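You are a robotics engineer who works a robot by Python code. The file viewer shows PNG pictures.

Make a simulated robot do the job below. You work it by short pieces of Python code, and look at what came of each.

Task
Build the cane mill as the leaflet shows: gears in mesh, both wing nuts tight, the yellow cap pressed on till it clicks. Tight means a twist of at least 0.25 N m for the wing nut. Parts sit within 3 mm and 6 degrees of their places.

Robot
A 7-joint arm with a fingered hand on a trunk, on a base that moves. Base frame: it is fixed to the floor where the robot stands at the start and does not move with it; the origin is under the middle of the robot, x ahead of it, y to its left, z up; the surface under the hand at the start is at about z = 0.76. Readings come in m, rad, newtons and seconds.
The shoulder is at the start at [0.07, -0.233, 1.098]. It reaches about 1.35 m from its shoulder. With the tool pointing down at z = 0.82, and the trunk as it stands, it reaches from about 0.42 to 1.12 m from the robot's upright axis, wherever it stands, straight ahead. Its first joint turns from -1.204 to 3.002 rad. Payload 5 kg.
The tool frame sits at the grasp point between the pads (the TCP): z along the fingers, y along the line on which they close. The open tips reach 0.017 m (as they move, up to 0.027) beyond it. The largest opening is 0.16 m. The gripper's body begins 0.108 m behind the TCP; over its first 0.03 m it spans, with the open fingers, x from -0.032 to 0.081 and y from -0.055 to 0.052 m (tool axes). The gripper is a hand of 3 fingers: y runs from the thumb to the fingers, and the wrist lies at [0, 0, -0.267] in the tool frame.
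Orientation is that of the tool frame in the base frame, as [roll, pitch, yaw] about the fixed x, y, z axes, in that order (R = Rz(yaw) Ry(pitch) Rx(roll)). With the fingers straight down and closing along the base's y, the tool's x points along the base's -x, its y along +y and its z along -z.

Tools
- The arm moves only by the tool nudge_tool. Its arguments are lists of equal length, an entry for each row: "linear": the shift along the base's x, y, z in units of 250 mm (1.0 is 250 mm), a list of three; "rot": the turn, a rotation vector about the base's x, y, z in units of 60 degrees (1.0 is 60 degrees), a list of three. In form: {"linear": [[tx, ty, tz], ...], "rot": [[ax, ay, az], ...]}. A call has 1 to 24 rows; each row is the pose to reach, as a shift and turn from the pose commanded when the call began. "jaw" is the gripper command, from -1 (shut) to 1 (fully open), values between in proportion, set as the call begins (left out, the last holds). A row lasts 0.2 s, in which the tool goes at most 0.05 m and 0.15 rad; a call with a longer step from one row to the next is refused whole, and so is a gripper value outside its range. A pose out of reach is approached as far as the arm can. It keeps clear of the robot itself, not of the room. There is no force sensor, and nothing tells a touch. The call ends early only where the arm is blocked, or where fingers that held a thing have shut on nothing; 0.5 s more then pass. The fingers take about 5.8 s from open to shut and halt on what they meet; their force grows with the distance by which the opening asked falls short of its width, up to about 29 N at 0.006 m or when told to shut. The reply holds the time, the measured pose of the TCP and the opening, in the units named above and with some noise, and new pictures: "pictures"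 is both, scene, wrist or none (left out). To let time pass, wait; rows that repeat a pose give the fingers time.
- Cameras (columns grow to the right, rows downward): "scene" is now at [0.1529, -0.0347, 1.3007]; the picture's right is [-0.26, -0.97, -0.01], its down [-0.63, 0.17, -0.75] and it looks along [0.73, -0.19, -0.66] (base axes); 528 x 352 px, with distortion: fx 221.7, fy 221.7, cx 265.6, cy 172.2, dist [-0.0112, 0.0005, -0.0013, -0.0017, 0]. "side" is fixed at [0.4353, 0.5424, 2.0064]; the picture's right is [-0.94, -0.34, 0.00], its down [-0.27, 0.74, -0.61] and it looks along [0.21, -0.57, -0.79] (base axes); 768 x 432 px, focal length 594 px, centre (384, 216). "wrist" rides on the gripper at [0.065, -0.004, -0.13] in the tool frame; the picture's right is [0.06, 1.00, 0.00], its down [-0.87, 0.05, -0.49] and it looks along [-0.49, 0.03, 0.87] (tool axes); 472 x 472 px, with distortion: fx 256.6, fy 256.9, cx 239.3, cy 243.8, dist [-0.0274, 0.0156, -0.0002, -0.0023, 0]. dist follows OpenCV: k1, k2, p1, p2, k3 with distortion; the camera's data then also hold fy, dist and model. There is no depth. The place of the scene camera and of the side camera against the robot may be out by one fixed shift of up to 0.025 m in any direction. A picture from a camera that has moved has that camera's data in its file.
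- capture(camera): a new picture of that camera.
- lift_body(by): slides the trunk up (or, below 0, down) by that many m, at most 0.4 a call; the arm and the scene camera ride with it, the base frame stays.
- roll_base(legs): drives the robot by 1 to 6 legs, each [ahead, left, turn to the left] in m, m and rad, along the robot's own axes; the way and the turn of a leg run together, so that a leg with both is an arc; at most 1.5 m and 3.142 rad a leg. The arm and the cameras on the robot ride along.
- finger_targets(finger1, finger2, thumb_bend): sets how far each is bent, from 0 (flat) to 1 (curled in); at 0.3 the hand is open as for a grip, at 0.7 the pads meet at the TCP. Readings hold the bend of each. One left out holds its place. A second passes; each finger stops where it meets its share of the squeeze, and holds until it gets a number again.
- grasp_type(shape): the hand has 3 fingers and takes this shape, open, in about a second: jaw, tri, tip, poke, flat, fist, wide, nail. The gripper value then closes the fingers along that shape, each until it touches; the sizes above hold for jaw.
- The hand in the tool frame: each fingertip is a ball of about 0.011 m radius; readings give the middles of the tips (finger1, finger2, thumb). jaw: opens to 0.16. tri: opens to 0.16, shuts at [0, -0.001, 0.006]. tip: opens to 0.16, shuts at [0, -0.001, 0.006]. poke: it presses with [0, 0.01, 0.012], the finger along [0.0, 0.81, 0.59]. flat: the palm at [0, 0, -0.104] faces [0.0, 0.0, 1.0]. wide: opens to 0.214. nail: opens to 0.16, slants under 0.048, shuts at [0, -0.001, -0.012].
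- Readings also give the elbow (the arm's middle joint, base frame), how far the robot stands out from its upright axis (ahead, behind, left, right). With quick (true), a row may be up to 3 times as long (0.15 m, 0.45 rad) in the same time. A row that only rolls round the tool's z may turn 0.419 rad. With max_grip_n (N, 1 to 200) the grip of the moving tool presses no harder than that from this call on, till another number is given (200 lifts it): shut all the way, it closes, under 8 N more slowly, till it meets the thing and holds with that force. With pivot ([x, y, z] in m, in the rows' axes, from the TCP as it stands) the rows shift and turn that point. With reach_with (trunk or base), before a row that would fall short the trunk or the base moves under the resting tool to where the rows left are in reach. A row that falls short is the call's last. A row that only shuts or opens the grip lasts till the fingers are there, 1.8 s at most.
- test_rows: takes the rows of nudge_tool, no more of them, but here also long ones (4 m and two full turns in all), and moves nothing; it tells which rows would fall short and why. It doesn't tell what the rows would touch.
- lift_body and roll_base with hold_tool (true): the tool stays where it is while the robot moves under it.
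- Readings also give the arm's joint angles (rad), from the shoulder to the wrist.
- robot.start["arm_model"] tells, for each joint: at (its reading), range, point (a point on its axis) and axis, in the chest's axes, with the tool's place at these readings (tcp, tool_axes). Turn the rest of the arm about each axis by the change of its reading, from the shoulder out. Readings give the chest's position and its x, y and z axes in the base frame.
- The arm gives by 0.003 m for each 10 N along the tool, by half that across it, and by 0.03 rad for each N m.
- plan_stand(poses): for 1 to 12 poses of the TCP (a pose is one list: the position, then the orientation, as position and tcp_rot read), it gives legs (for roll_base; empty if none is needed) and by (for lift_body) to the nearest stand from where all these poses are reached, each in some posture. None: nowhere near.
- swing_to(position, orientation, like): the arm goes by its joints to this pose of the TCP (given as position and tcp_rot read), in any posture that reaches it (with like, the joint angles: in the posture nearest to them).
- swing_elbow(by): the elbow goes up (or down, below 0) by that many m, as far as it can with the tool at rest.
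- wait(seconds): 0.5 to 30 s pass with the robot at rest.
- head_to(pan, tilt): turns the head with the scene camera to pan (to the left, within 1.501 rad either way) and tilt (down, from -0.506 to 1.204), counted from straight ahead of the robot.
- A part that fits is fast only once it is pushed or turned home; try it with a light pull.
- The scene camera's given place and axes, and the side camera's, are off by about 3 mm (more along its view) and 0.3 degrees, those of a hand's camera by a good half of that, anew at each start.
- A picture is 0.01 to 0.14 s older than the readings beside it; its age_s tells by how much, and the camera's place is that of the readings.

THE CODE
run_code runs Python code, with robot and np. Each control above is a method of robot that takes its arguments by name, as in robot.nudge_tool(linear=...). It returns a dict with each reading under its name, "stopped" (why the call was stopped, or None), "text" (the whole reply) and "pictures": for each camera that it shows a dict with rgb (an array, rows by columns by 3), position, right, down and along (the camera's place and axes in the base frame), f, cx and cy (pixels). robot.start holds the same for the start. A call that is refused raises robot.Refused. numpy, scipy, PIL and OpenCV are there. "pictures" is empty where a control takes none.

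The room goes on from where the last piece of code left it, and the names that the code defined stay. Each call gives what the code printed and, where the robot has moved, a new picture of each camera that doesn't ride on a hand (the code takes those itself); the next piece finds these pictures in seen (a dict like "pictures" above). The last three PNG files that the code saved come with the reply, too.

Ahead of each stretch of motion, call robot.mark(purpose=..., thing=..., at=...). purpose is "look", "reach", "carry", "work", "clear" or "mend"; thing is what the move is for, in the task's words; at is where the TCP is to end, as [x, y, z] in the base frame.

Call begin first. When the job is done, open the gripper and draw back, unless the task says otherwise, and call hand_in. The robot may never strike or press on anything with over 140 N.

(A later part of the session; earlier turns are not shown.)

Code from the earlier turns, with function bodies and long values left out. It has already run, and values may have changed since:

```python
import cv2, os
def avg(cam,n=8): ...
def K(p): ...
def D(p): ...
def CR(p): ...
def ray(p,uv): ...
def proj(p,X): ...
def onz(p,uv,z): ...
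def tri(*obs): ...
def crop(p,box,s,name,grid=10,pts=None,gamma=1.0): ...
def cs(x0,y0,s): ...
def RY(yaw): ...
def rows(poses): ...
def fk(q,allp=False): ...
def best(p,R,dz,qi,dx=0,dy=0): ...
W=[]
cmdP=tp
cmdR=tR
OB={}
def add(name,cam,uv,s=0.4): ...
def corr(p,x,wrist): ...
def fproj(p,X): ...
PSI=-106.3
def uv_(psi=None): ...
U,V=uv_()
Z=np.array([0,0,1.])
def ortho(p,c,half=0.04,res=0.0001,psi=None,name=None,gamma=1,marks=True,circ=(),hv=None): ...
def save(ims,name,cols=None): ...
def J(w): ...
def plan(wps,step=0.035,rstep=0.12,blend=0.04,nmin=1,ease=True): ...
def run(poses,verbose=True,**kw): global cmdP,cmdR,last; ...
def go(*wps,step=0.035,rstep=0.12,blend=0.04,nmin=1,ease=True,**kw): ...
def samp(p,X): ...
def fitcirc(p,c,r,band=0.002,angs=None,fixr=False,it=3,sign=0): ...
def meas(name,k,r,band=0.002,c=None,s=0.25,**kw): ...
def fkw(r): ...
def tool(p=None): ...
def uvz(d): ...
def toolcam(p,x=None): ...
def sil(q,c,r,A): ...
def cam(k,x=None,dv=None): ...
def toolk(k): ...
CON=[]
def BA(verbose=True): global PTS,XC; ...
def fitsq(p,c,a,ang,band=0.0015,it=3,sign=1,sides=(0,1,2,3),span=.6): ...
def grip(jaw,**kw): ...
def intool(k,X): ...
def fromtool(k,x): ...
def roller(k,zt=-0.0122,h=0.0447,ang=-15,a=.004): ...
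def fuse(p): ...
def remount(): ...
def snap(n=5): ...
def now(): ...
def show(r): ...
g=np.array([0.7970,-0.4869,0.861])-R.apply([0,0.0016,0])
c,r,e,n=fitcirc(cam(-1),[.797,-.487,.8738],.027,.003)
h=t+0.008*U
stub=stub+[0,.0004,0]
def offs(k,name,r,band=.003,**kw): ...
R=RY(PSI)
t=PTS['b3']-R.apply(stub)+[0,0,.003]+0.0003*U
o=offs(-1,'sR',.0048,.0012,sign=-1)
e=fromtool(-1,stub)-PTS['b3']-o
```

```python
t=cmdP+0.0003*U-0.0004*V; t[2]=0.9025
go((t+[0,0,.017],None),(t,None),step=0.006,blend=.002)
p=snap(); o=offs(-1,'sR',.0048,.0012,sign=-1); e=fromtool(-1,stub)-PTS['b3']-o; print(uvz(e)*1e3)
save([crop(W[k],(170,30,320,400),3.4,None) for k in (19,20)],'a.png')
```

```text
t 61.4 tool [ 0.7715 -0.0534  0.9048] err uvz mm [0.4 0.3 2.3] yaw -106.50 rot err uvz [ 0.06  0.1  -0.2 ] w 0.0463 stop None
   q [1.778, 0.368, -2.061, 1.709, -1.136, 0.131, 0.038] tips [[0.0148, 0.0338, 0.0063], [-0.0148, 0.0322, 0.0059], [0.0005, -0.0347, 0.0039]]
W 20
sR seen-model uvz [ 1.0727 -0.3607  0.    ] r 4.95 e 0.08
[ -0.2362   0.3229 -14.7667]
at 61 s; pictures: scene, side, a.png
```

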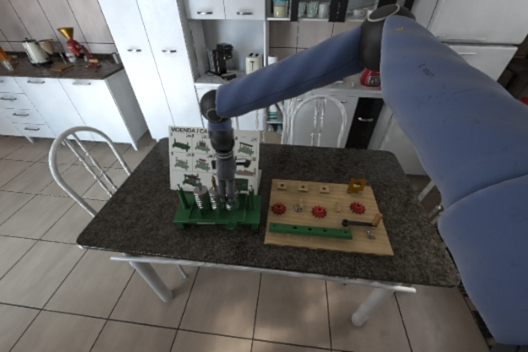

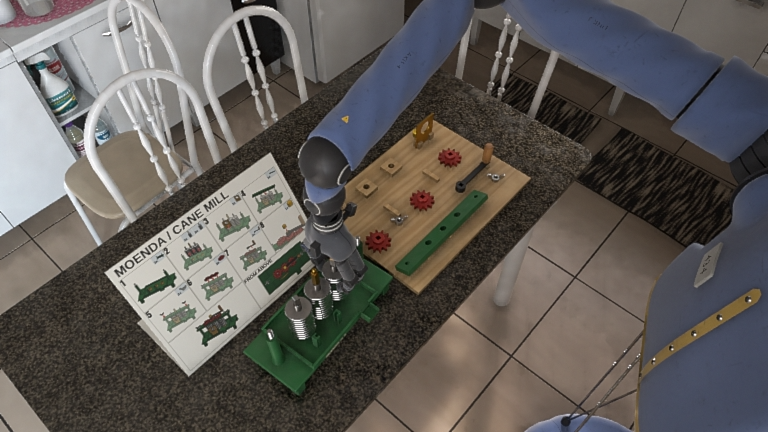

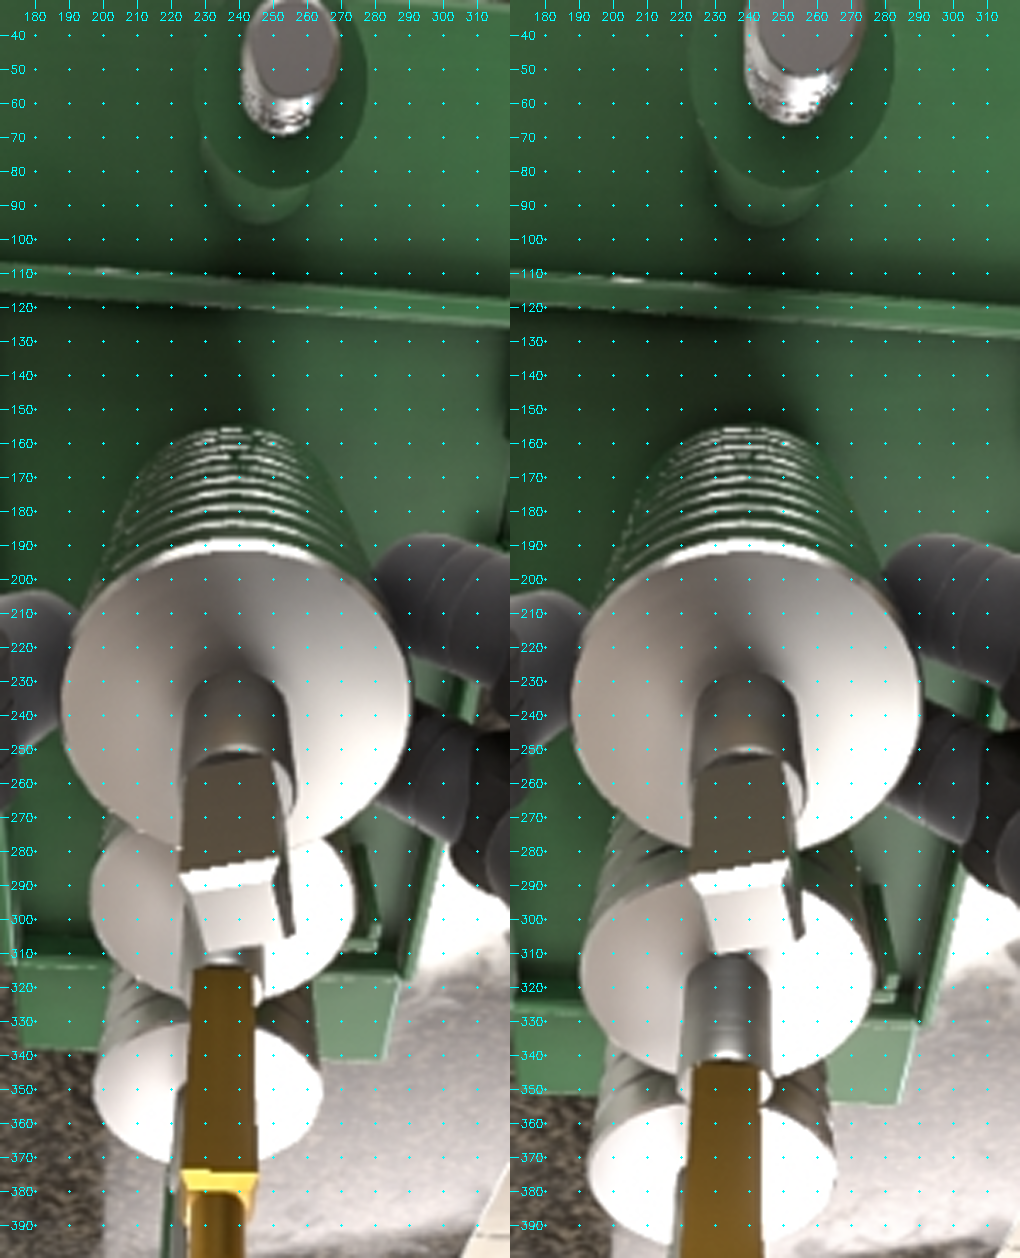

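```python
for k in (18,19,20): meas('sR',k,.0048,.0012,s=.3,sign=-1)
OB['r2'].pop(3); meas('r2',10,.027,c=[*PTS['r2'][:2],.8738],s=.4); meas('r3',16,.027,c=[.797,-.487,.8738],s=.4)
robot.mark(purpose='clear',thing='second side roller',at=(cmdP+[0,0,.08]).tolist())
grip(J(0.076)); snap()
pc=(PTS['plTR']+PTS['plTL'])/2; d=PTS['plTR']-PTS['plTL']; print(pc,np.linalg.norm(d),np.degrees(np.arctan2(d[1],d[0])))
R=RY(-111.5)
robot.mark(purpose='reach',thing='guide plate',at=(pc-[0,0,.003]).tolist())
ps=plan([(cmdP+[0,0,.09],None),([pc[0],pc[1],0.97],R),([pc[0],pc[1],0.895],R)],blend=.04)
run(ps[:8]); snap()
run(ps[8:],jaw=J(0.03))
p=snap(); save([crop(W[22],(150,0,350,420),3,None),crop(p,(150,0,472,420),3,None)],'a.png')
save([crop(W[5],(270,85,320,120),12,None,gamma=.7),crop(W[7],(285,85,335,120),12,None,gamma=.7),crop(W[5],(260,162,310,197),12,None,gamma=.7),crop(W[8],(250,192,300,227),12,None,gamma=.7),crop(W[8],(245,240,295,275),12,None,gamma=.7),crop(W[6],(280,85,330,120),12,None,gamma=.7)],'b.png',2)
```

```text
sR 18 [ 0.7491 -0.129   0.9462] r 4.99 e 0.09 n 72
sR 19 [ 0.7488 -0.1295  0.9462] r 4.97 e 0.04 n 69
sR 20 [ 0.7482 -0.13    0.9462] r 4.95 e 0.08 n 67
r2 10 [ 0.8336 -0.3944  0.8738] r 27.24 e 0.24 n 70
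r3 16 [ 0.7969 -0.4875  0.8738] r 27.14 e 0.24 n 64
t 63.4 tool [ 0.7721 -0.0531  0.9017] err uvz mm [-0.1  0.6 -0.8] yaw -106.49 rot err uvz [ 0.07  0.08 -0.2 ] w 0.0757 stop None
   q [1.777, 0.368, -2.061, 1.705, -1.134, 0.129, 0.037] tips [[0.0154, 0.0483, 0.0057], [-0.0149, 0.0478, 0.0062], [0.0002, -0.0503, 0.0039]]
W 21
[ 0.7459 -0.6175  0.8571] 0.06963545901785963 -111.34849483982784
t 65.5 tool [ 0.7635 -0.2056  0.9869] err uvz mm [-2.5 -1.6  0.6] yaw -107.49 rot err uvz [-0.18  0.35  0.25] w 0.0758 stop None
   q [1.923, 0.618, -2.096, 1.824, -1.192, 0.197, -0.096] tips [[0.0153, 0.0487, 0.0068], [-0.0149, 0.0478, 0.0062], [0.0002, -0.0503, 0.0039]]
W 22
t 69.0 tool [ 0.7503 -0.6172  0.8945] err uvz mm [-1.5  4.2 -0.5] yaw -111.68 rot err uvz [-0.13  0.07 -0.18] w 0.03 stop None
   q [1.852, 1.079, -2.192, 1.536, -1.203, 0.136, -0.75] tips [[0.015, 0.0246, 0.0064], [-0.0155, 0.0251, 0.0062], [0.0003, -0.0264, 0.0051]]
W 23
at 69 s; pictures: scene, side, a.png, b.png
```

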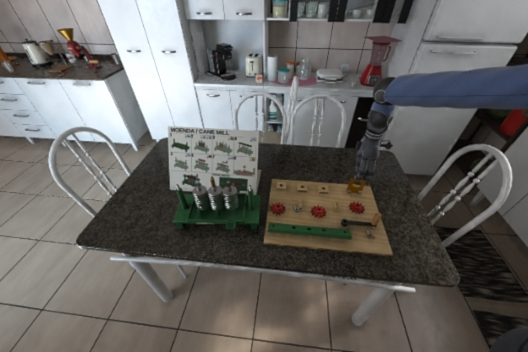

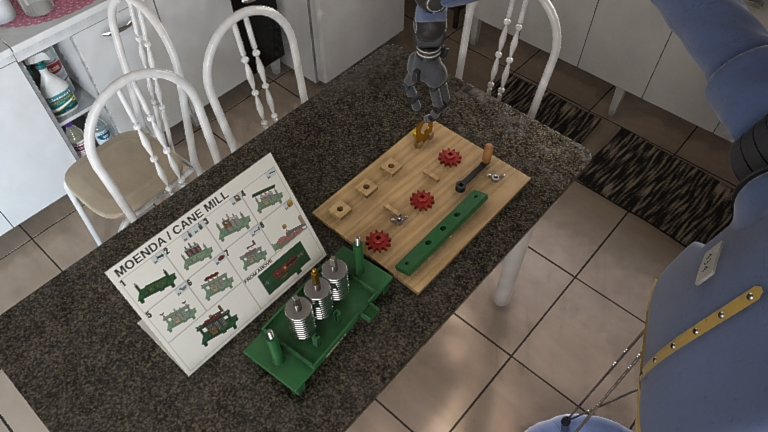

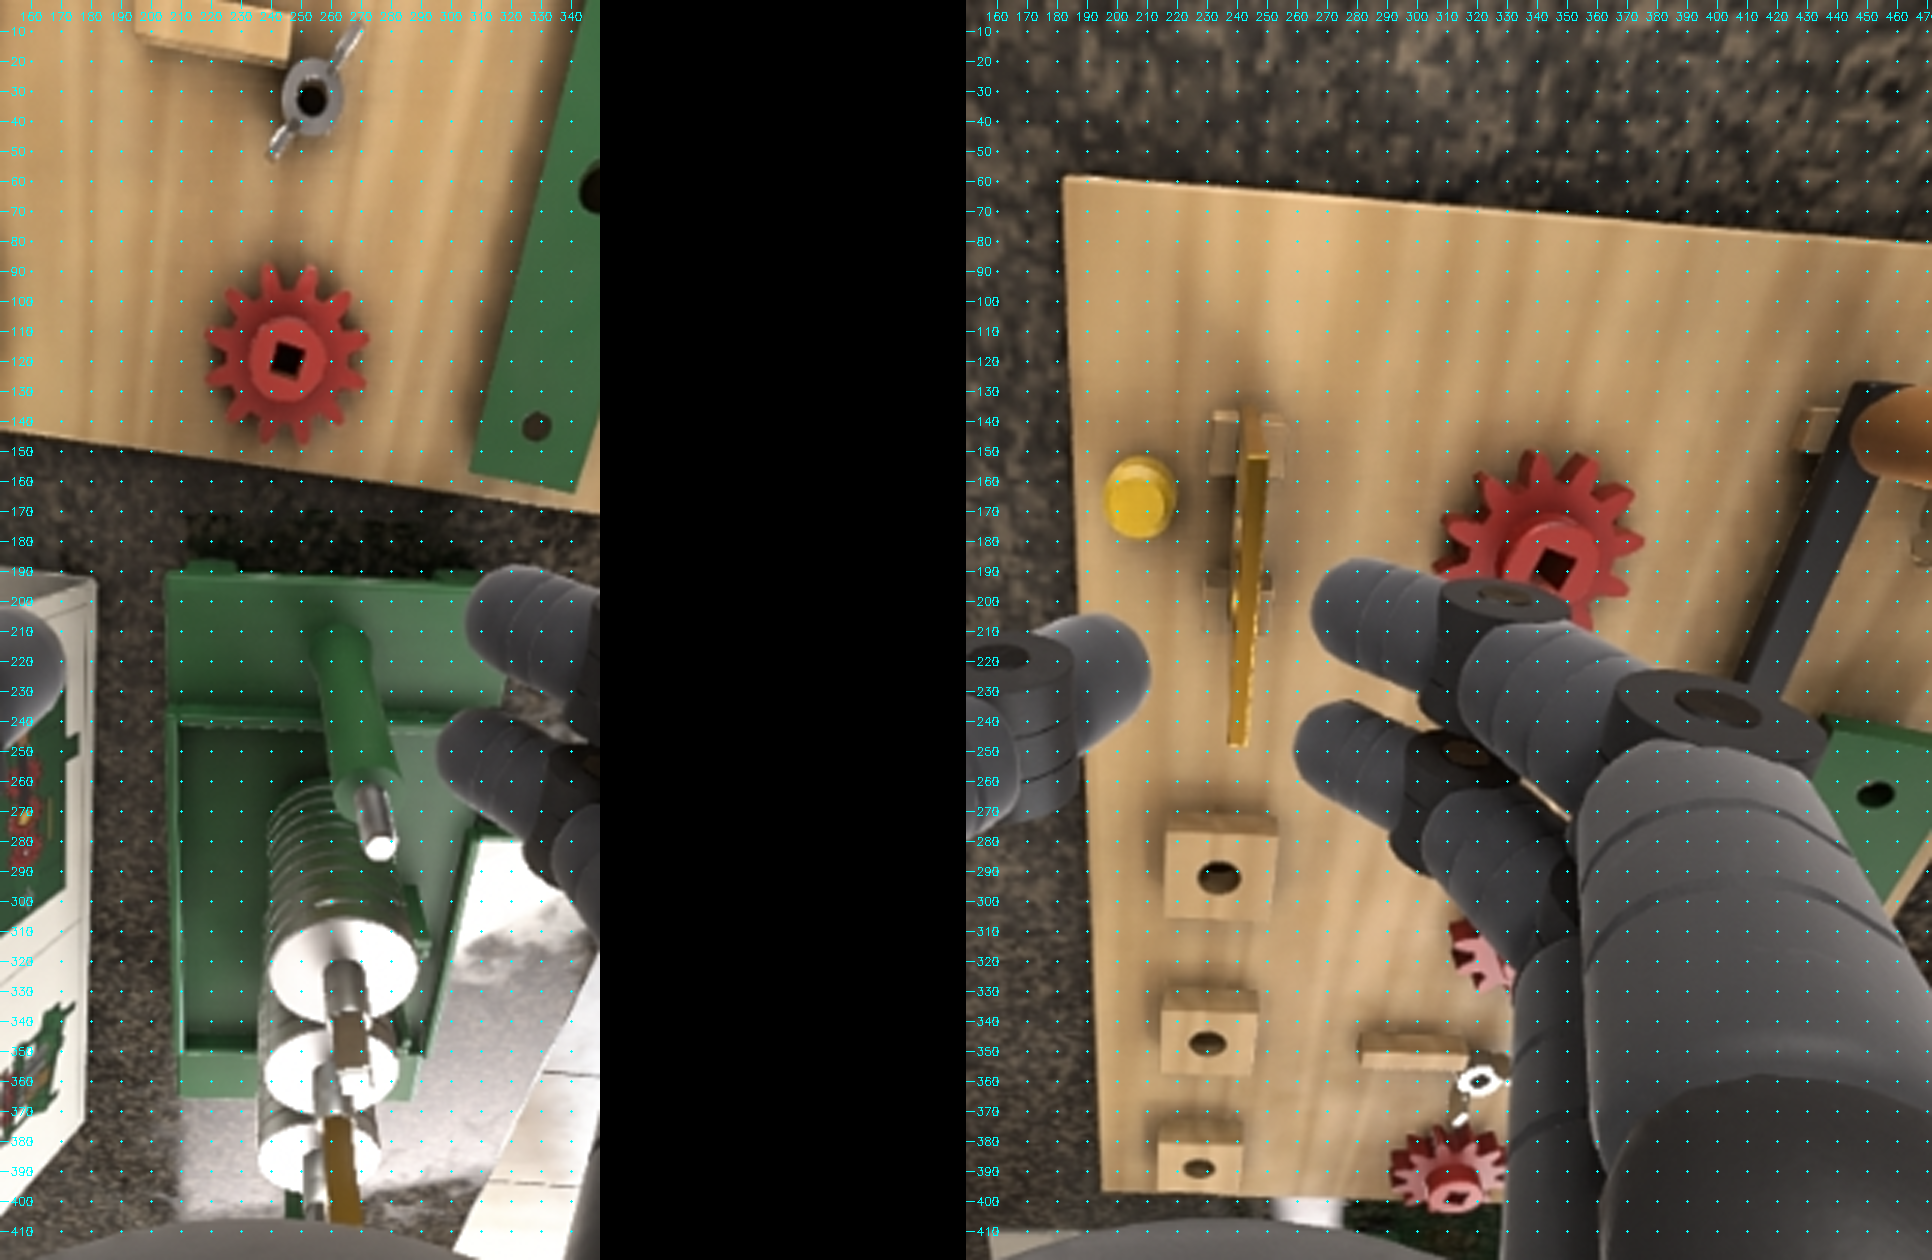

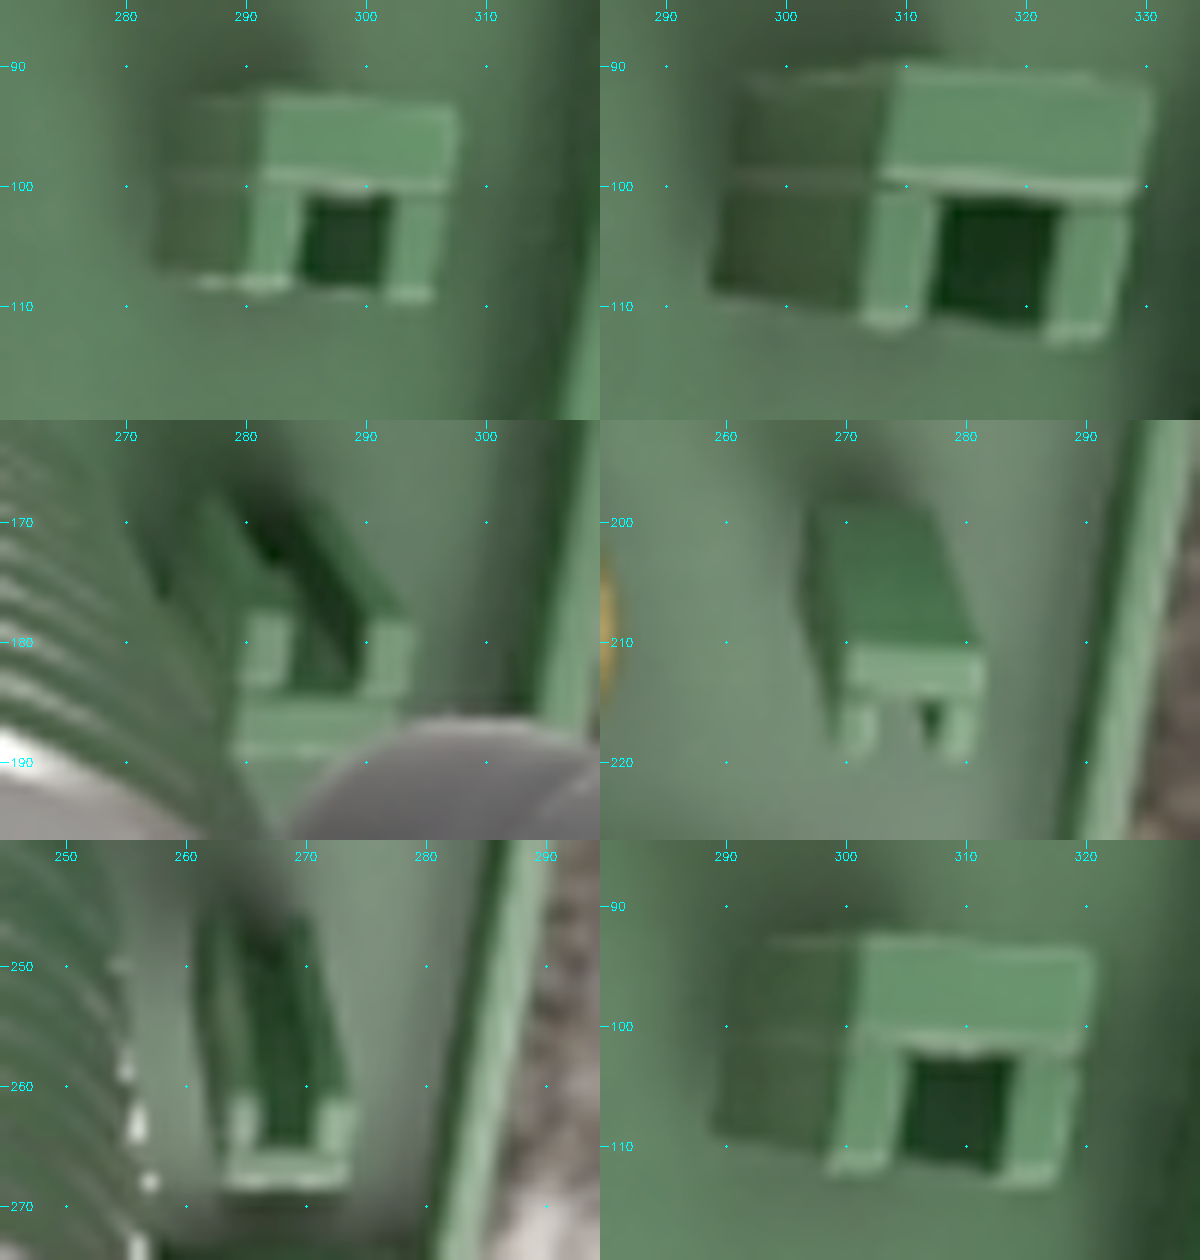

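```python
add('slR',5,cs(270,85,12)(348,196),.25);add('slR',7,cs(285,85,12)(402,199),.25);add('slR',6,cs(280,85,12)(362,216),.25);add('slR',8,cs(250,192,12)(311,277),.25)
add('slL',5,cs(260,162,12)(324,280),.25);add('slL',8,cs(245,240,12)(287,310),.25)
a=cs(150,0,3)
add('plTR',23,a(1257-966,457),.4);add('plTL',23,a(1238-966,746),.4);add('bdBR',23,a(1063-966,175),.5);add('bdBL',23,a(1101-966,1190),.5)
add('sR',22,a(380,848),.5)
def measq(name,k,ang,s=.2):
    o=fitsq(cam(k),PTS[name],.0057,ang,0.003); print(name,k,o); add(name,k,fproj(cam(k),o[0])[0],s); return o
measq('g3',23,-22);measq('g3',1,-22);measq('g3',0,-22);measq('g1',22,-13);measq('g2',1,-4);measq('g2',9,-4);measq('crk',15,-5);measq('crk',1,-5);measq('crk',0,-5)
meas('n1',22,.0105,.002);meas('h1',22,.006,.002);meas('h5',23,.006,.002,s=.4);meas('h4',15,.0086,.002,s=.4)
CON+= [lambda P:(P['slL'][2]-P['slR'][2])/1e-4,lambda P:(P['plTL'][2]-P['plTR'][2])/1e-4,lambda P:np.diff([P[k][2] for k in ('h1','h2','h3','h4','h5')])/1e-4,lambda P:np.diff([P[k][2] for k in ('g1','g2','g3')])/1e-4,lambda P:np.diff([P[k][2] for k in ('r1','r2','r3')])/1e-4]
BA()
print('slots',uvz(PTS['slL']-PTS['b2']),uvz(PTS['slR']-PTS['b2']))
pc=(PTS['plTR']+PTS['plTL'])/2; d=PTS['plTR']-PTS['plTL']; print(pc,np.linalg.norm(d),np.degrees(np.arctan2(d[1],d[0])))
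def facev(p,c,u,half=.05,res=.0002,gamma=1):
    n=int(half/res); a,b=np.meshgrid(np.arange(-n,n+1)*res,-np.arange(-n,n+1)*res); X=np.array(c)+a[...,None]*u+b[...,None]*Z
    q=fproj(p,X.reshape(-1,3)).reshape(2*n+1,2*n+1,2).astype(np.float32); im=cv2.remap(p['rgb'],q[...,0],q[...,1],cv2.INTER_CUBIC); st=int(round(0.005/res))
    if gamma!=1: im=(255*(im/255.)**gamma).astype(np.uint8)
    for i in range(n%st,2*n+1,st):
        for j in range(n%st,2*n+1,st): cv2.circle(im,(i,j),1,(0,255,255),-1)
    cv2.drawMarker(im,(n,n),(0,255,0),0,12,1); return im
save([facev(cam(k),pc-[0,0,.045],d/np.linalg.norm(d)) for k in ('C',0,'S')]+[ortho(cam(23),pc,.04,.00016,psi=-111.5)],'a.png',2)
```

```text
g3 23 (array([ 0.6572, -0.5772,  0.7922]), np.float64(0.0056957567121227026), np.float64(-21.039437032556947), np.float64(0.013865963437331274))
g3 1 (array([ 0.657 , -0.5781,  0.7922]), np.float64(0.005684256451677903), np.float64(-20.12570959793529), np.float64(0.09754503564067236))
g3 0 (array([ 0.6577, -0.5784,  0.7922]), np.float64(0.005514877185889091), np.float64(-22.114892288205578), np.float64(0.015331071201437913))
g1 22 (array([ 0.7446, -0.2446,  0.7926]), np.float64(0.005599365107775319), np.float64(-14.898762968615557), np.float64(0.10935085847789579))
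g2 1 (array([ 0.6822, -0.4065,  0.7925]), np.float64(0.005640991080741004), np.float64(-5.156448563921124), np.float64(0.15884668527908852))
g2 9 (array([ 0.6814, -0.4063,  0.7925]), np.float64(0.005583374455425147), np.float64(-4.4955580850965315), np.float64(0.1223459150946609))
crk 15 (array([ 0.5984, -0.4842,  0.7886]), np.float64(0.00566064711320971), np.float64(-3.761300732455118), np.float64(0.09427795317522952))
crk 1 (array([ 0.5994, -0.4844,  0.7886]), np.float64(0.005522940225004841), np.float64(-4.4776410046111135), np.float64(0.09501440128524899))
crk 0 (array([ 0.5998, -0.4845,  0.7886]), np.float64(0.0054604021088639106), np.float64(-3.721614517301312), np.float64(0.0712159945607852))
n1 22 [ 0.7171 -0.3218  0.7815] r 10.61 e 0.14 n 68
h1 22 [ 0.6532 -0.1982  0.7929] r 5.77 e 0.19 n 72
h5 23 [ 0.5518 -0.4538  0.7931] r 5.74 e 0.21 n 68
h4 15 [ 0.5817 -0.3812  0.7935] r 8.61 e 0.43 n 60
cost 58.427067231702836 mount [ 0.0005  0.0008  0.0002 -0.0012  0.004  -0.0004] sd [0.0007 0.0009 0.0013 0.0011 0.0011 0.0009]
{18: [-0.3, -0.4, 0.1, 0.0, -0.0, -0.1], 19: [-0.0, 0.1, -0.0, -0.0, -0.0, -0.0], 20: [0.5, 0.6, -0.1, -0.1, 0.1, 0.1], 22: [-0.1, 0.1, 0.0, 0.1, 0.2, -0.1], 23: [-0.6, -0.3, -0.3, -0.2, 0.0, 0.1]}
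bdFR [ 0.4295 -0.5893  0.7702] [0.0007 0.0006 0.0018] {'S': 0.1, 'C': 0.4, 0: 0.2, 1: 0.3}
bdBR [ 0.7632 -0.7208  0.7699] [0.0009 0.0008 0.0022] {'C': 0.2, 0: 0.1, 23: 0.1}
bdFL [ 0.6044 -0.1429  0.7687] [0.0009 0.0009 0.0018] {'S': 0.5, 'C': 0.3, 1: 0.6, 2: 0.6}
bdBL [ 0.9398 -0.275   0.7693] [0.0009 0.0008 0.0018] {'S': 0.2, 'C': 0.9, 1: 0.3, 2: 0.2, 3: 0.2, 23: 0.3}
g3 [ 0.6567 -0.5783  0.793 ] [0.0006 0.0006 0.0016] {'S': 0.2, 'C': 0.5, 0: 0.2, 1: 0.1, 23: 0.0}
g2 [ 0.6818 -0.4068  0.793 ] [0.0006 0.0006 0.0016] {'S': 0.2, 'C': 0.2, 1: 0.0, 9: 0.0}
g1 [ 0.7441 -0.2449  0.793 ] [0.0006 0.0006 0.0016] {'S': 0.2, 'C': 0.1, 1: 0.3, 2: 0.1, 3: 0.1, 22: 0.0}
crk [ 0.5991 -0.4847  0.7899] [0.0006 0.0005 0.0016] {'S': 0.1, 'C': 0.6, 0: 0.1, 1: 0.1, 15: 0.1}
hand [ 0.5565 -0.591   0.8498] [0.0006 0.0006 0.0017] {'S': 0.6, 'C': 0.6, 0: 0.3, 1: 0.3}
n2 [ 0.5191 -0.5489  0.7812] [0.0007 0.0006 0.0018] {'S': 0.3, 'C': 0.3, 0: 0.1, 1: 0.2}
n1 [ 0.7166 -0.322   0.7818] [0.0007 0.0006 0.0016] {'S': 0.3, 'C': 0.4, 1: 0.2, 2: 0.1, 3: 0.0, 22: 0.1}
h5 [ 0.5514 -0.455   0.7934] [0.0006 0.0006 0.0016] {'S': 0.2, 'C': 0.4, 0: 0.2, 1: 0.1, 23: 0.1}
h4 [ 0.5809 -0.381   0.7933] [0.0007 0.0006 0.0016] {'S': 0.1, 'C': 0.1, 1: 0.2, 15: 0.4}
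h3 [ 0.602  -0.327   0.7933] [0.0008 0.0009 0.0016] {'S': 0.1, 'C': 0.3, 1: 0.1}
h2 [ 0.6233 -0.2728  0.7933] [0.0009 0.0009 0.0016] {'S': 0.1, 'C': 0.1, 1: 0.0}
h1 [ 0.6528 -0.1985  0.7933] [0.0006 0.0006 0.0016] {'S': 0.1, 'C': 0.3, 1: 0.3, 2: 0.0, 22: 0.1}
plTR [ 0.733  -0.6499  0.8578] [0.0007 0.0006 0.0016] {'S': 0.6, 'C': 0.3, 0: 0.3, 1: 0.2, 23: 0.2}
plTL [ 0.7581 -0.585   0.8578] [0.0007 0.0006 0.0016] {'S': 0.4, 'C': 0.5, 0: 0.6, 1: 0.2, 23: 0.2}
r1 [ 0.8712 -0.3007  0.8734] [0.0007 0.0007 0.0016] {'S': 0.8, 'C': 0.4, 1: 0.1, 2: 0.2, 3: 0.1}
r2 [ 0.8339 -0.3943  0.8734] [0.0007 0.0006 0.0016] {'S': 0.5, 'C': 0.4, 1: 0.3, 2: 0.1, 9: 0.1, 10: 0.2}
r3 [ 0.7972 -0.4871  0.8734] [0.0007 0.0006 0.0016] {'S': 0.5, 'C': 0.4, 1: 0.6, 9: 0.3, 15: 0.1, 16: 0.2}
r1t [ 0.8709 -0.3015  0.9184] [0.0007 0.0008 0.0018] {'S': 0.2, 'C': 0.4, 1: 0.2, 2: 0.0}
r2t [ 0.8341 -0.3945  0.9475] [0.0007 0.0006 0.0017] {'S': 0.5, 'C': 0.6, 1: 0.3, 2: 0.1}
r3t [ 0.7975 -0.4865  0.9177] [0.0009 0.0008 0.0023] {'S': 0.7, 'C': 1.6, 1: 0.1}
b1 [0.8033 0.0581 0.828 ] [0.0007 0.0007 0.0016] {'S': 0.4, 'C': 0.5, 1: 0.1, 2: 0.2}
b2 [0.7871 0.0025 0.828 ] [0.0007 0.0006 0.0016] {'S': 0.2, 'C': 0.2, 1: 0.0, 2: 0.0, 5: 0.1, 6: 0.0, 7: 0.0, 8: 0.1}
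b3 [ 0.7709 -0.0532  0.828 ] [0.0007 0.0006 0.0016] {'S': 0.1, 'C': 0.2, 1: 0.1, 5: 0.0, 8: 0.0, 12: 0.0, 13: 0.0, 14: 0.0}
sL [0.8256 0.1345 0.946 ] [0.0007 0.0007 0.0016] {'S': 0.2, 'C': 0.4, 8: 0.3}
sR [ 0.7487 -0.1296  0.946 ] [0.0007 0.0006 0.0016] {'S': 0.7, 'C': 0.7, 1: 0.2, 8: 0.2, 18: 0.1, 19: 0.0, 20: 0.1, 22: 0.2}
pL [0.8246 0.1369 0.9191] [0.0017 0.0013 0.0029] {'S': 0.2, 'C': 0.5}
pR [ 0.7477 -0.1284  0.9201] [0.0016 0.0017 0.0029] {'S': 0.0, 'C': 0.1}
baseFR [ 0.6691 -0.1394  0.8124] [0.0008 0.0007 0.0018] {'S': 0.6, 'C': 1.1, 1: 0.4, 8: 0.1}
baseBR [ 0.8103 -0.1803  0.8138] [0.0008 0.0007 0.0019] {'S': 0.3, 'C': 0.9, 1: 0.8, 8: 0.3}
cap [ 0.7748 -0.6369  0.7845] [0.0009 0.0007 0.0022] {0: 0.4, 1: 0.3}
blkA [ 0.7658 -0.3634  0.7803] [0.0017 0.0006 0.0049] {2: 0.2, 3: 0.3}
blkB [ 0.7173 -0.3443  0.7802] [0.0017 0.0007 0.0033] {2: 0.0, 3: 0.0}
slR [0.7431 0.0087 0.8531] [0.0007 0.0006 0.0017] {5: 0.2, 7: 0.1, 6: 0.0, 8: 0.2}
slL [0.7626 0.0773 0.8531] [0.0007 0.0008 0.0017] {5: 0.1, 8: 0.2}
slots [-0.0649 -0.0446  0.0252] [ 0.0064 -0.0441  0.0252]
[ 0.7455 -0.6174  0.8578] 0.06955716374692328 -111.16057828026283
at 69 s; pictures: a.png
```

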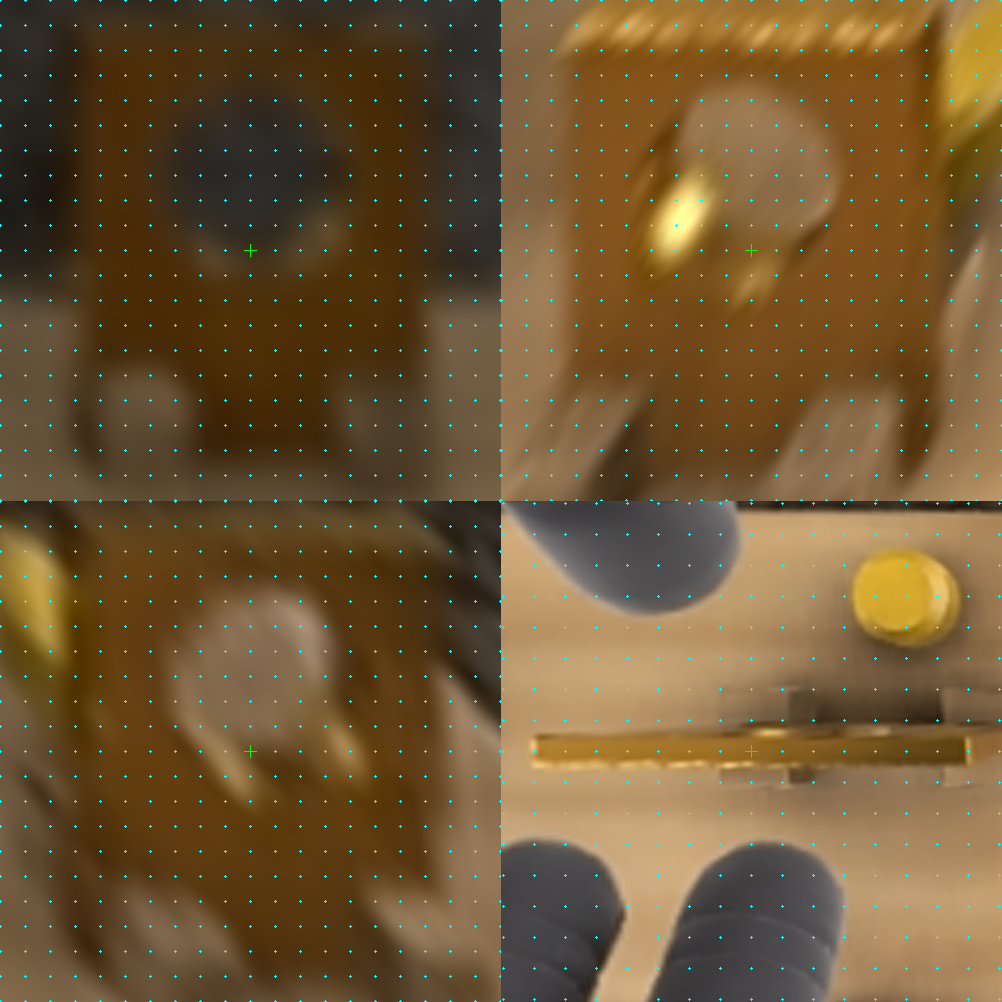

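```python
R=RY(-111.4); g=pc-R.apply([0,-0.0005,0])+[0,0,0.0003]
go((g,R),step=0.02,jaw=J(0.018))
p=snap()
def plate(k,c,psi):
    u,v=uv_(psi); q=cam(k); out=[]
    for s in np.linspace(-.031,.031,21):
        t=np.linspace(-.007,.007,141); I=samp(q,c+s*u+t[:,None]*v); out.append(I)
    return out
save([ortho(cam(-1),pc,.042,.00007,psi=-111.4,hv=.02),crop(p,(180,130,300,300),3.4,None)],'a.png')
print(intool(-1,pc))
```

```text
t 70.2 tool [ 0.7458 -0.6158  0.859 ] err uvz mm [-1.6  0.2  0.9] yaw -111.65 rot err uvz [-0.03 -0.02 -0.25] w 0.0173 stop None
   q [1.796, 1.079, -2.19, 1.531, -1.154, 0.113, -0.749] tips [[0.0144, 0.0178, 0.0054], [-0.0146, 0.017, 0.0061], [-0.0005, -0.0178, 0.0038]]
W 24
[ 0.0016 -0.0004  0.0012]
at 70 s; pictures: scene, side
```

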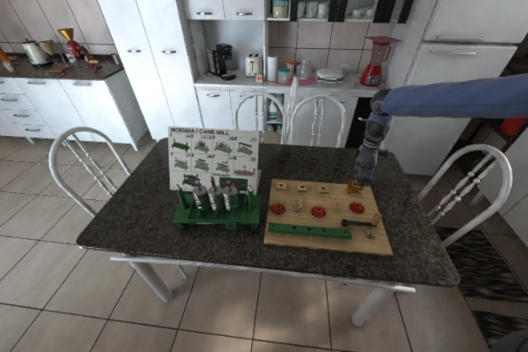

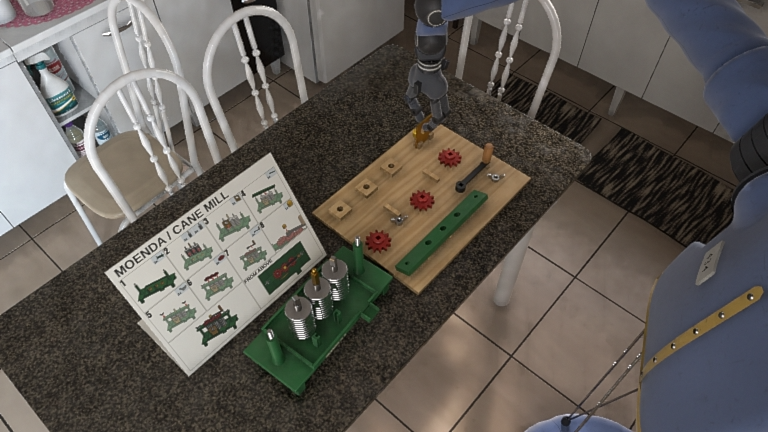

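View /workdir/runs/start0/a.png

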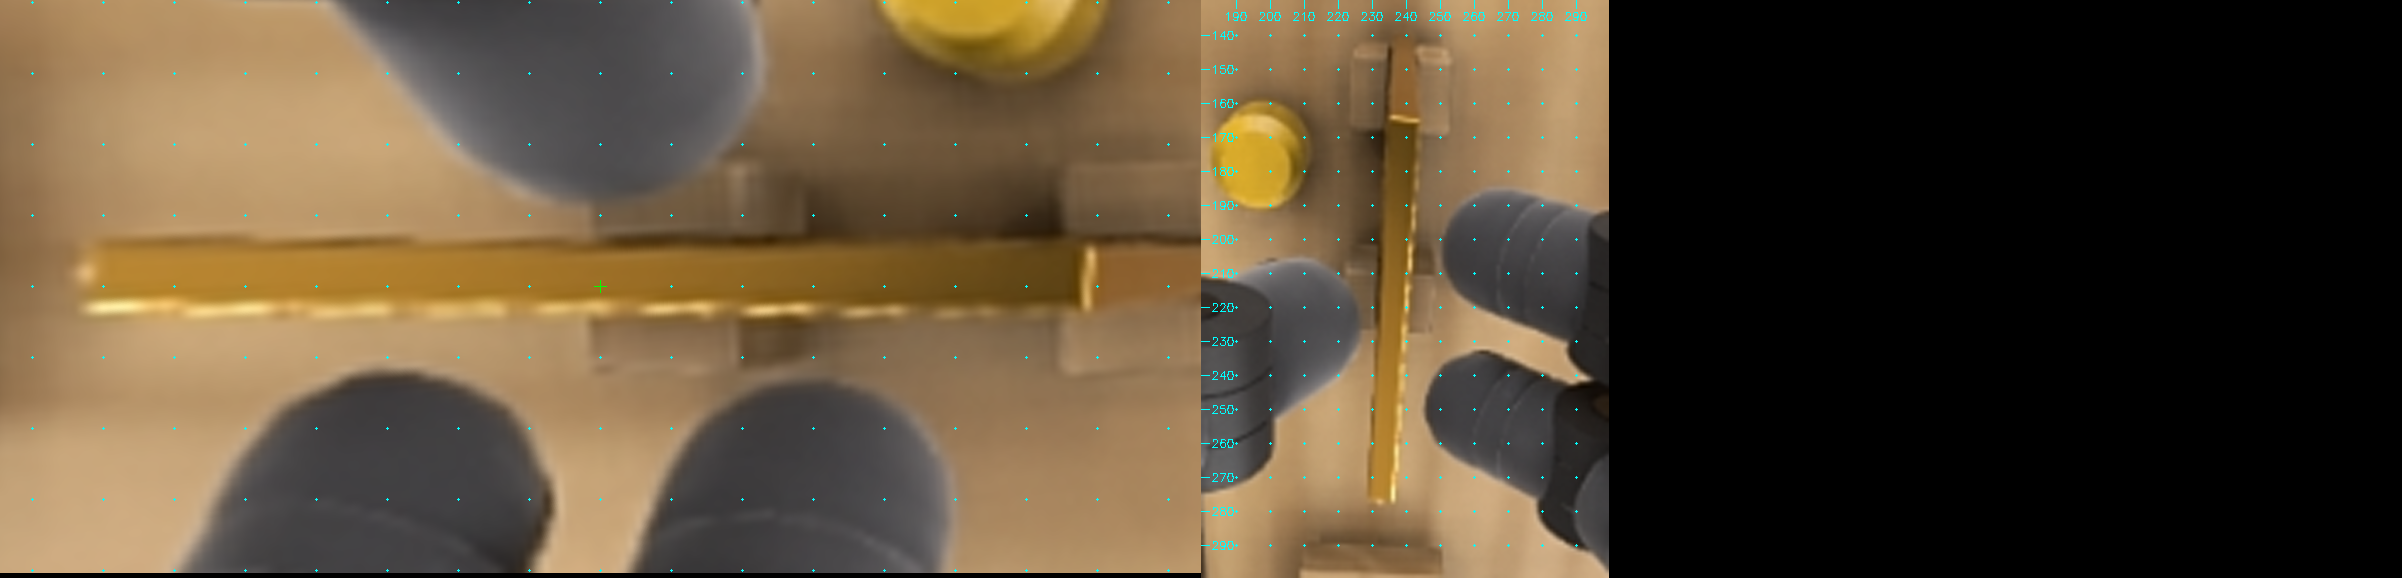

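```python
t=cmdP+[0,0,-.0015]+0.0005*V
run([(t,cmdR),(t,cmdR)],jaw=-1,max_grip_n=18)
p=snap()
save([crop(W[k],(150,130,330,300),4.5,None) for k in (24,25)],'a.png')
```

```text
t 71.1 tool [ 0.746  -0.6167  0.8581] err uvz mm [-0.8  0.3  1.5] yaw -111.65 rot err uvz [ 0.03 -0.01 -0.25] w 0.0 stop None
   q [1.792, 1.077, -2.189, 1.525, -1.15, 0.115, -0.75] tips [[0.0149, 0.0108, 0.0072], [-0.015, 0.0108, 0.0073], [-0.0005, -0.0135, 0.0052]]
W 25
at 71 s; pictures: scene, side, a.png
```

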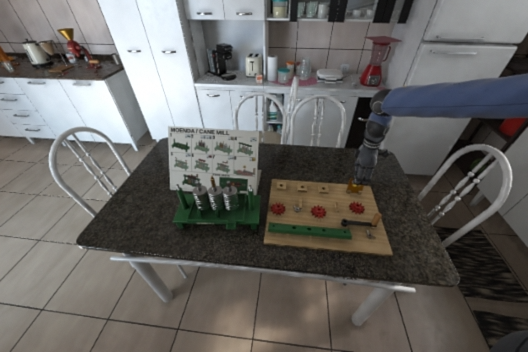

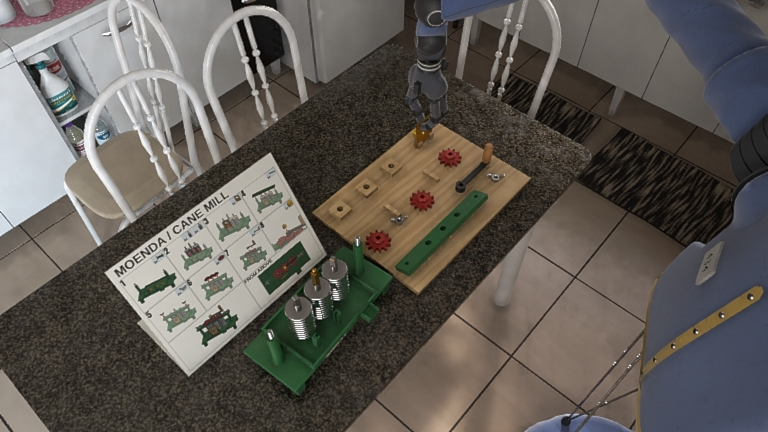

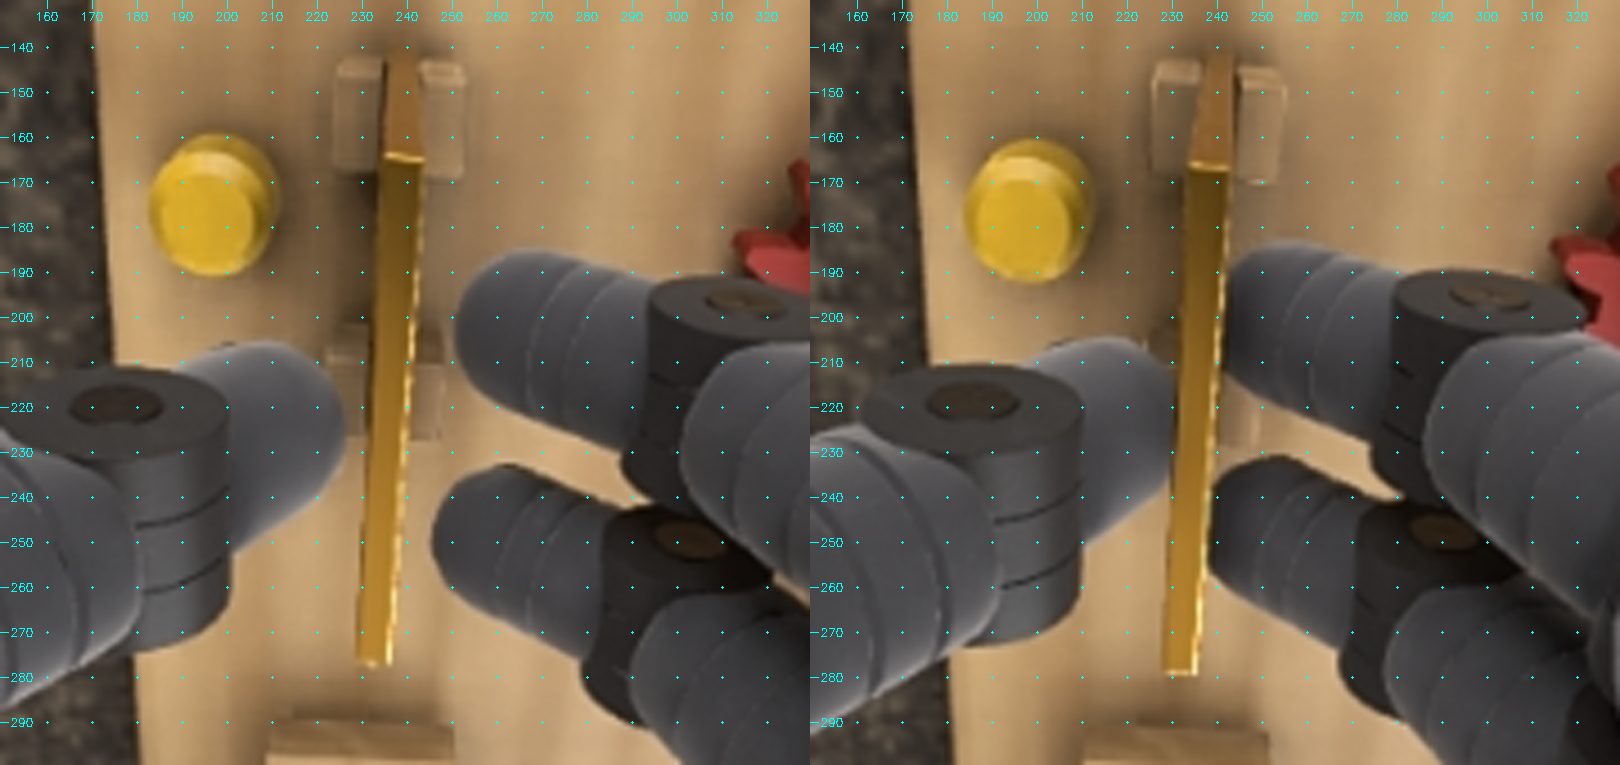

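```python
sc=(PTS['slL']+PTS['slR'])/2; R=RY(PSI)
t=sc-R.apply([-.0004,-.0013,0.0875])+[0,0,.012]
robot.mark(purpose='carry',thing='guide plate',at=[t[0],t[1],0.915])
go((cmdP+[0,0,.07],None),(t+0.2*U-0.06*V+[0,0,.03],R),(t+0.01*U-0.05*V+[0,0,.025],R),(t,R),blend=.03)
p=snap()
save([crop(W[k],(150,100,330,330),4.5,None) for k in (25,26)],'b.png')
```

```text
t 77.0 tool [0.7533 0.0437 0.9527] err uvz mm [-1.2  1.6  0.1] yaw -106.42 rot err uvz [-0.18  0.09 -0.12] w 0.0007 stop None
   q [1.808, 0.243, -1.983, 1.695, -1.194, 0.183, 0.155] tips [[0.0151, 0.0102, 0.0058], [-0.0155, 0.0096, 0.0062], [-0.0001, -0.0122, 0.0037]]
W 26
at 77 s; pictures: scene, side, b.png
```

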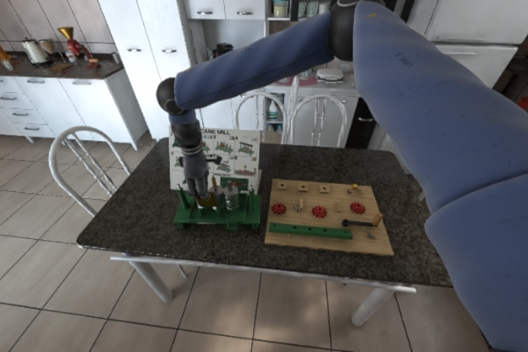

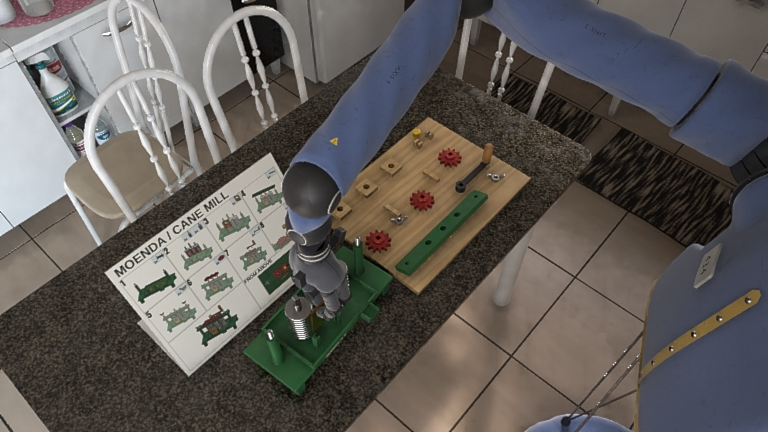

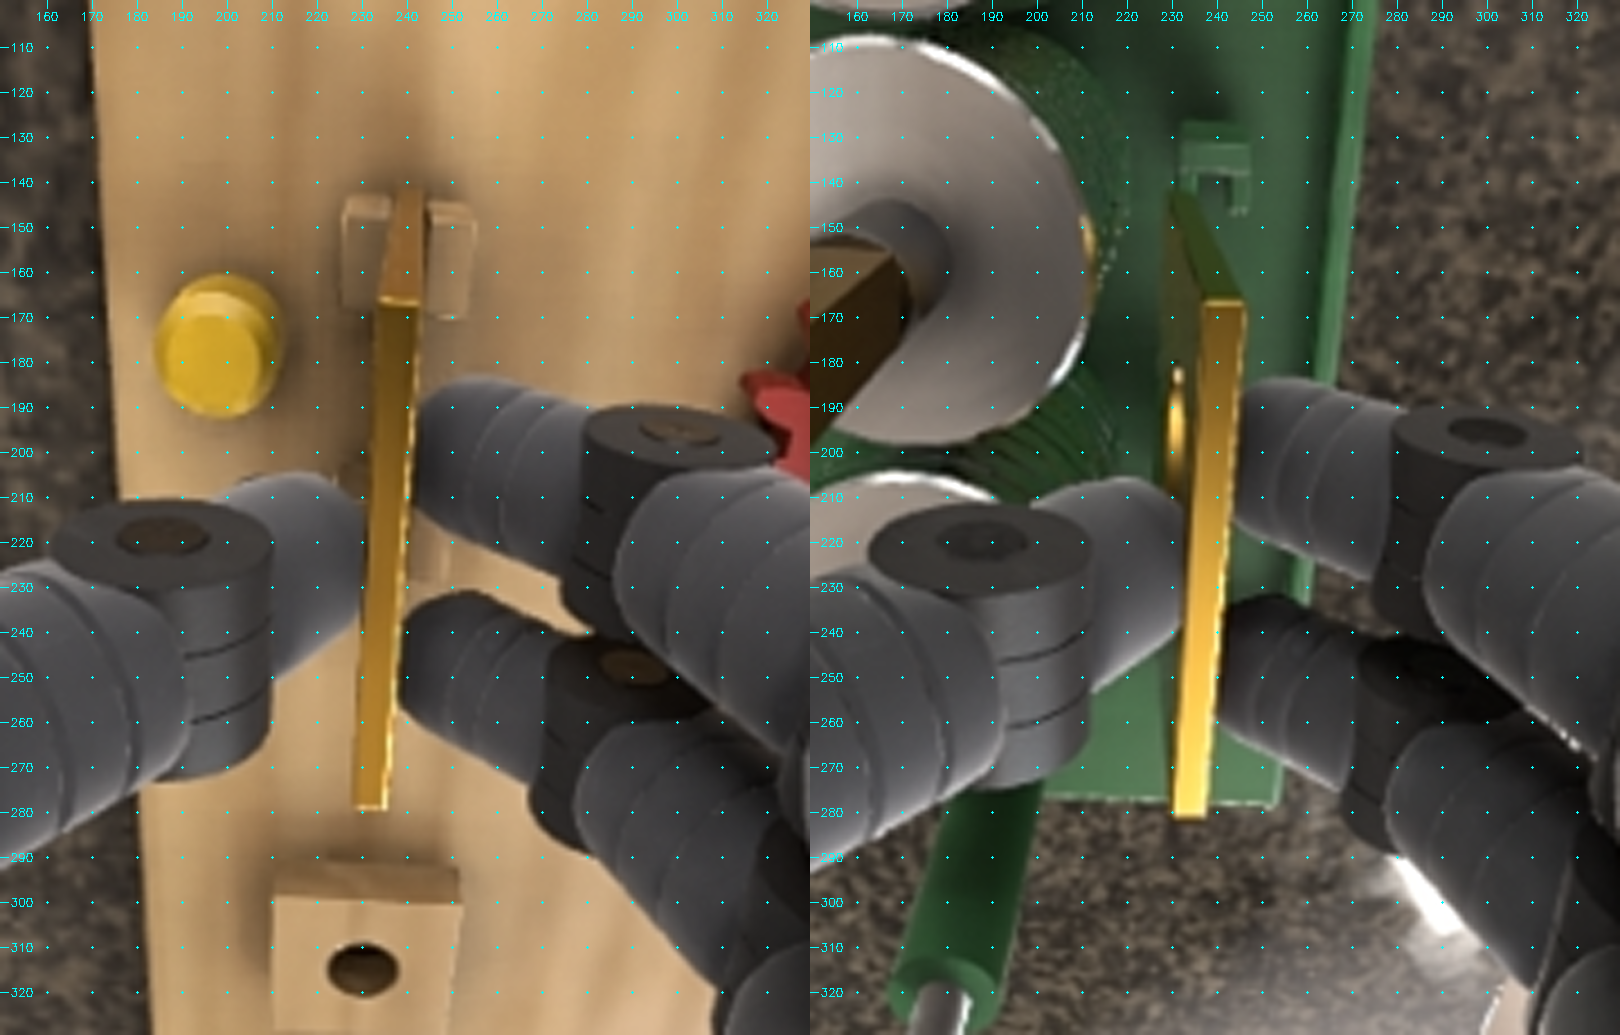

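```python
p=avg('wrist',12); W[26]['rgb']=p['rgb']
save([crop(W[24],(222,125,257,175),14,None,gamma=.8),crop(W[26],(222,125,257,175),14,None,gamma=.6),crop(W[26],(217,255,252,305),14,None),crop(W[24],(217,255,252,305),14,None)],'a.png')
```

```text
at 77 s; pictures: a.png
```

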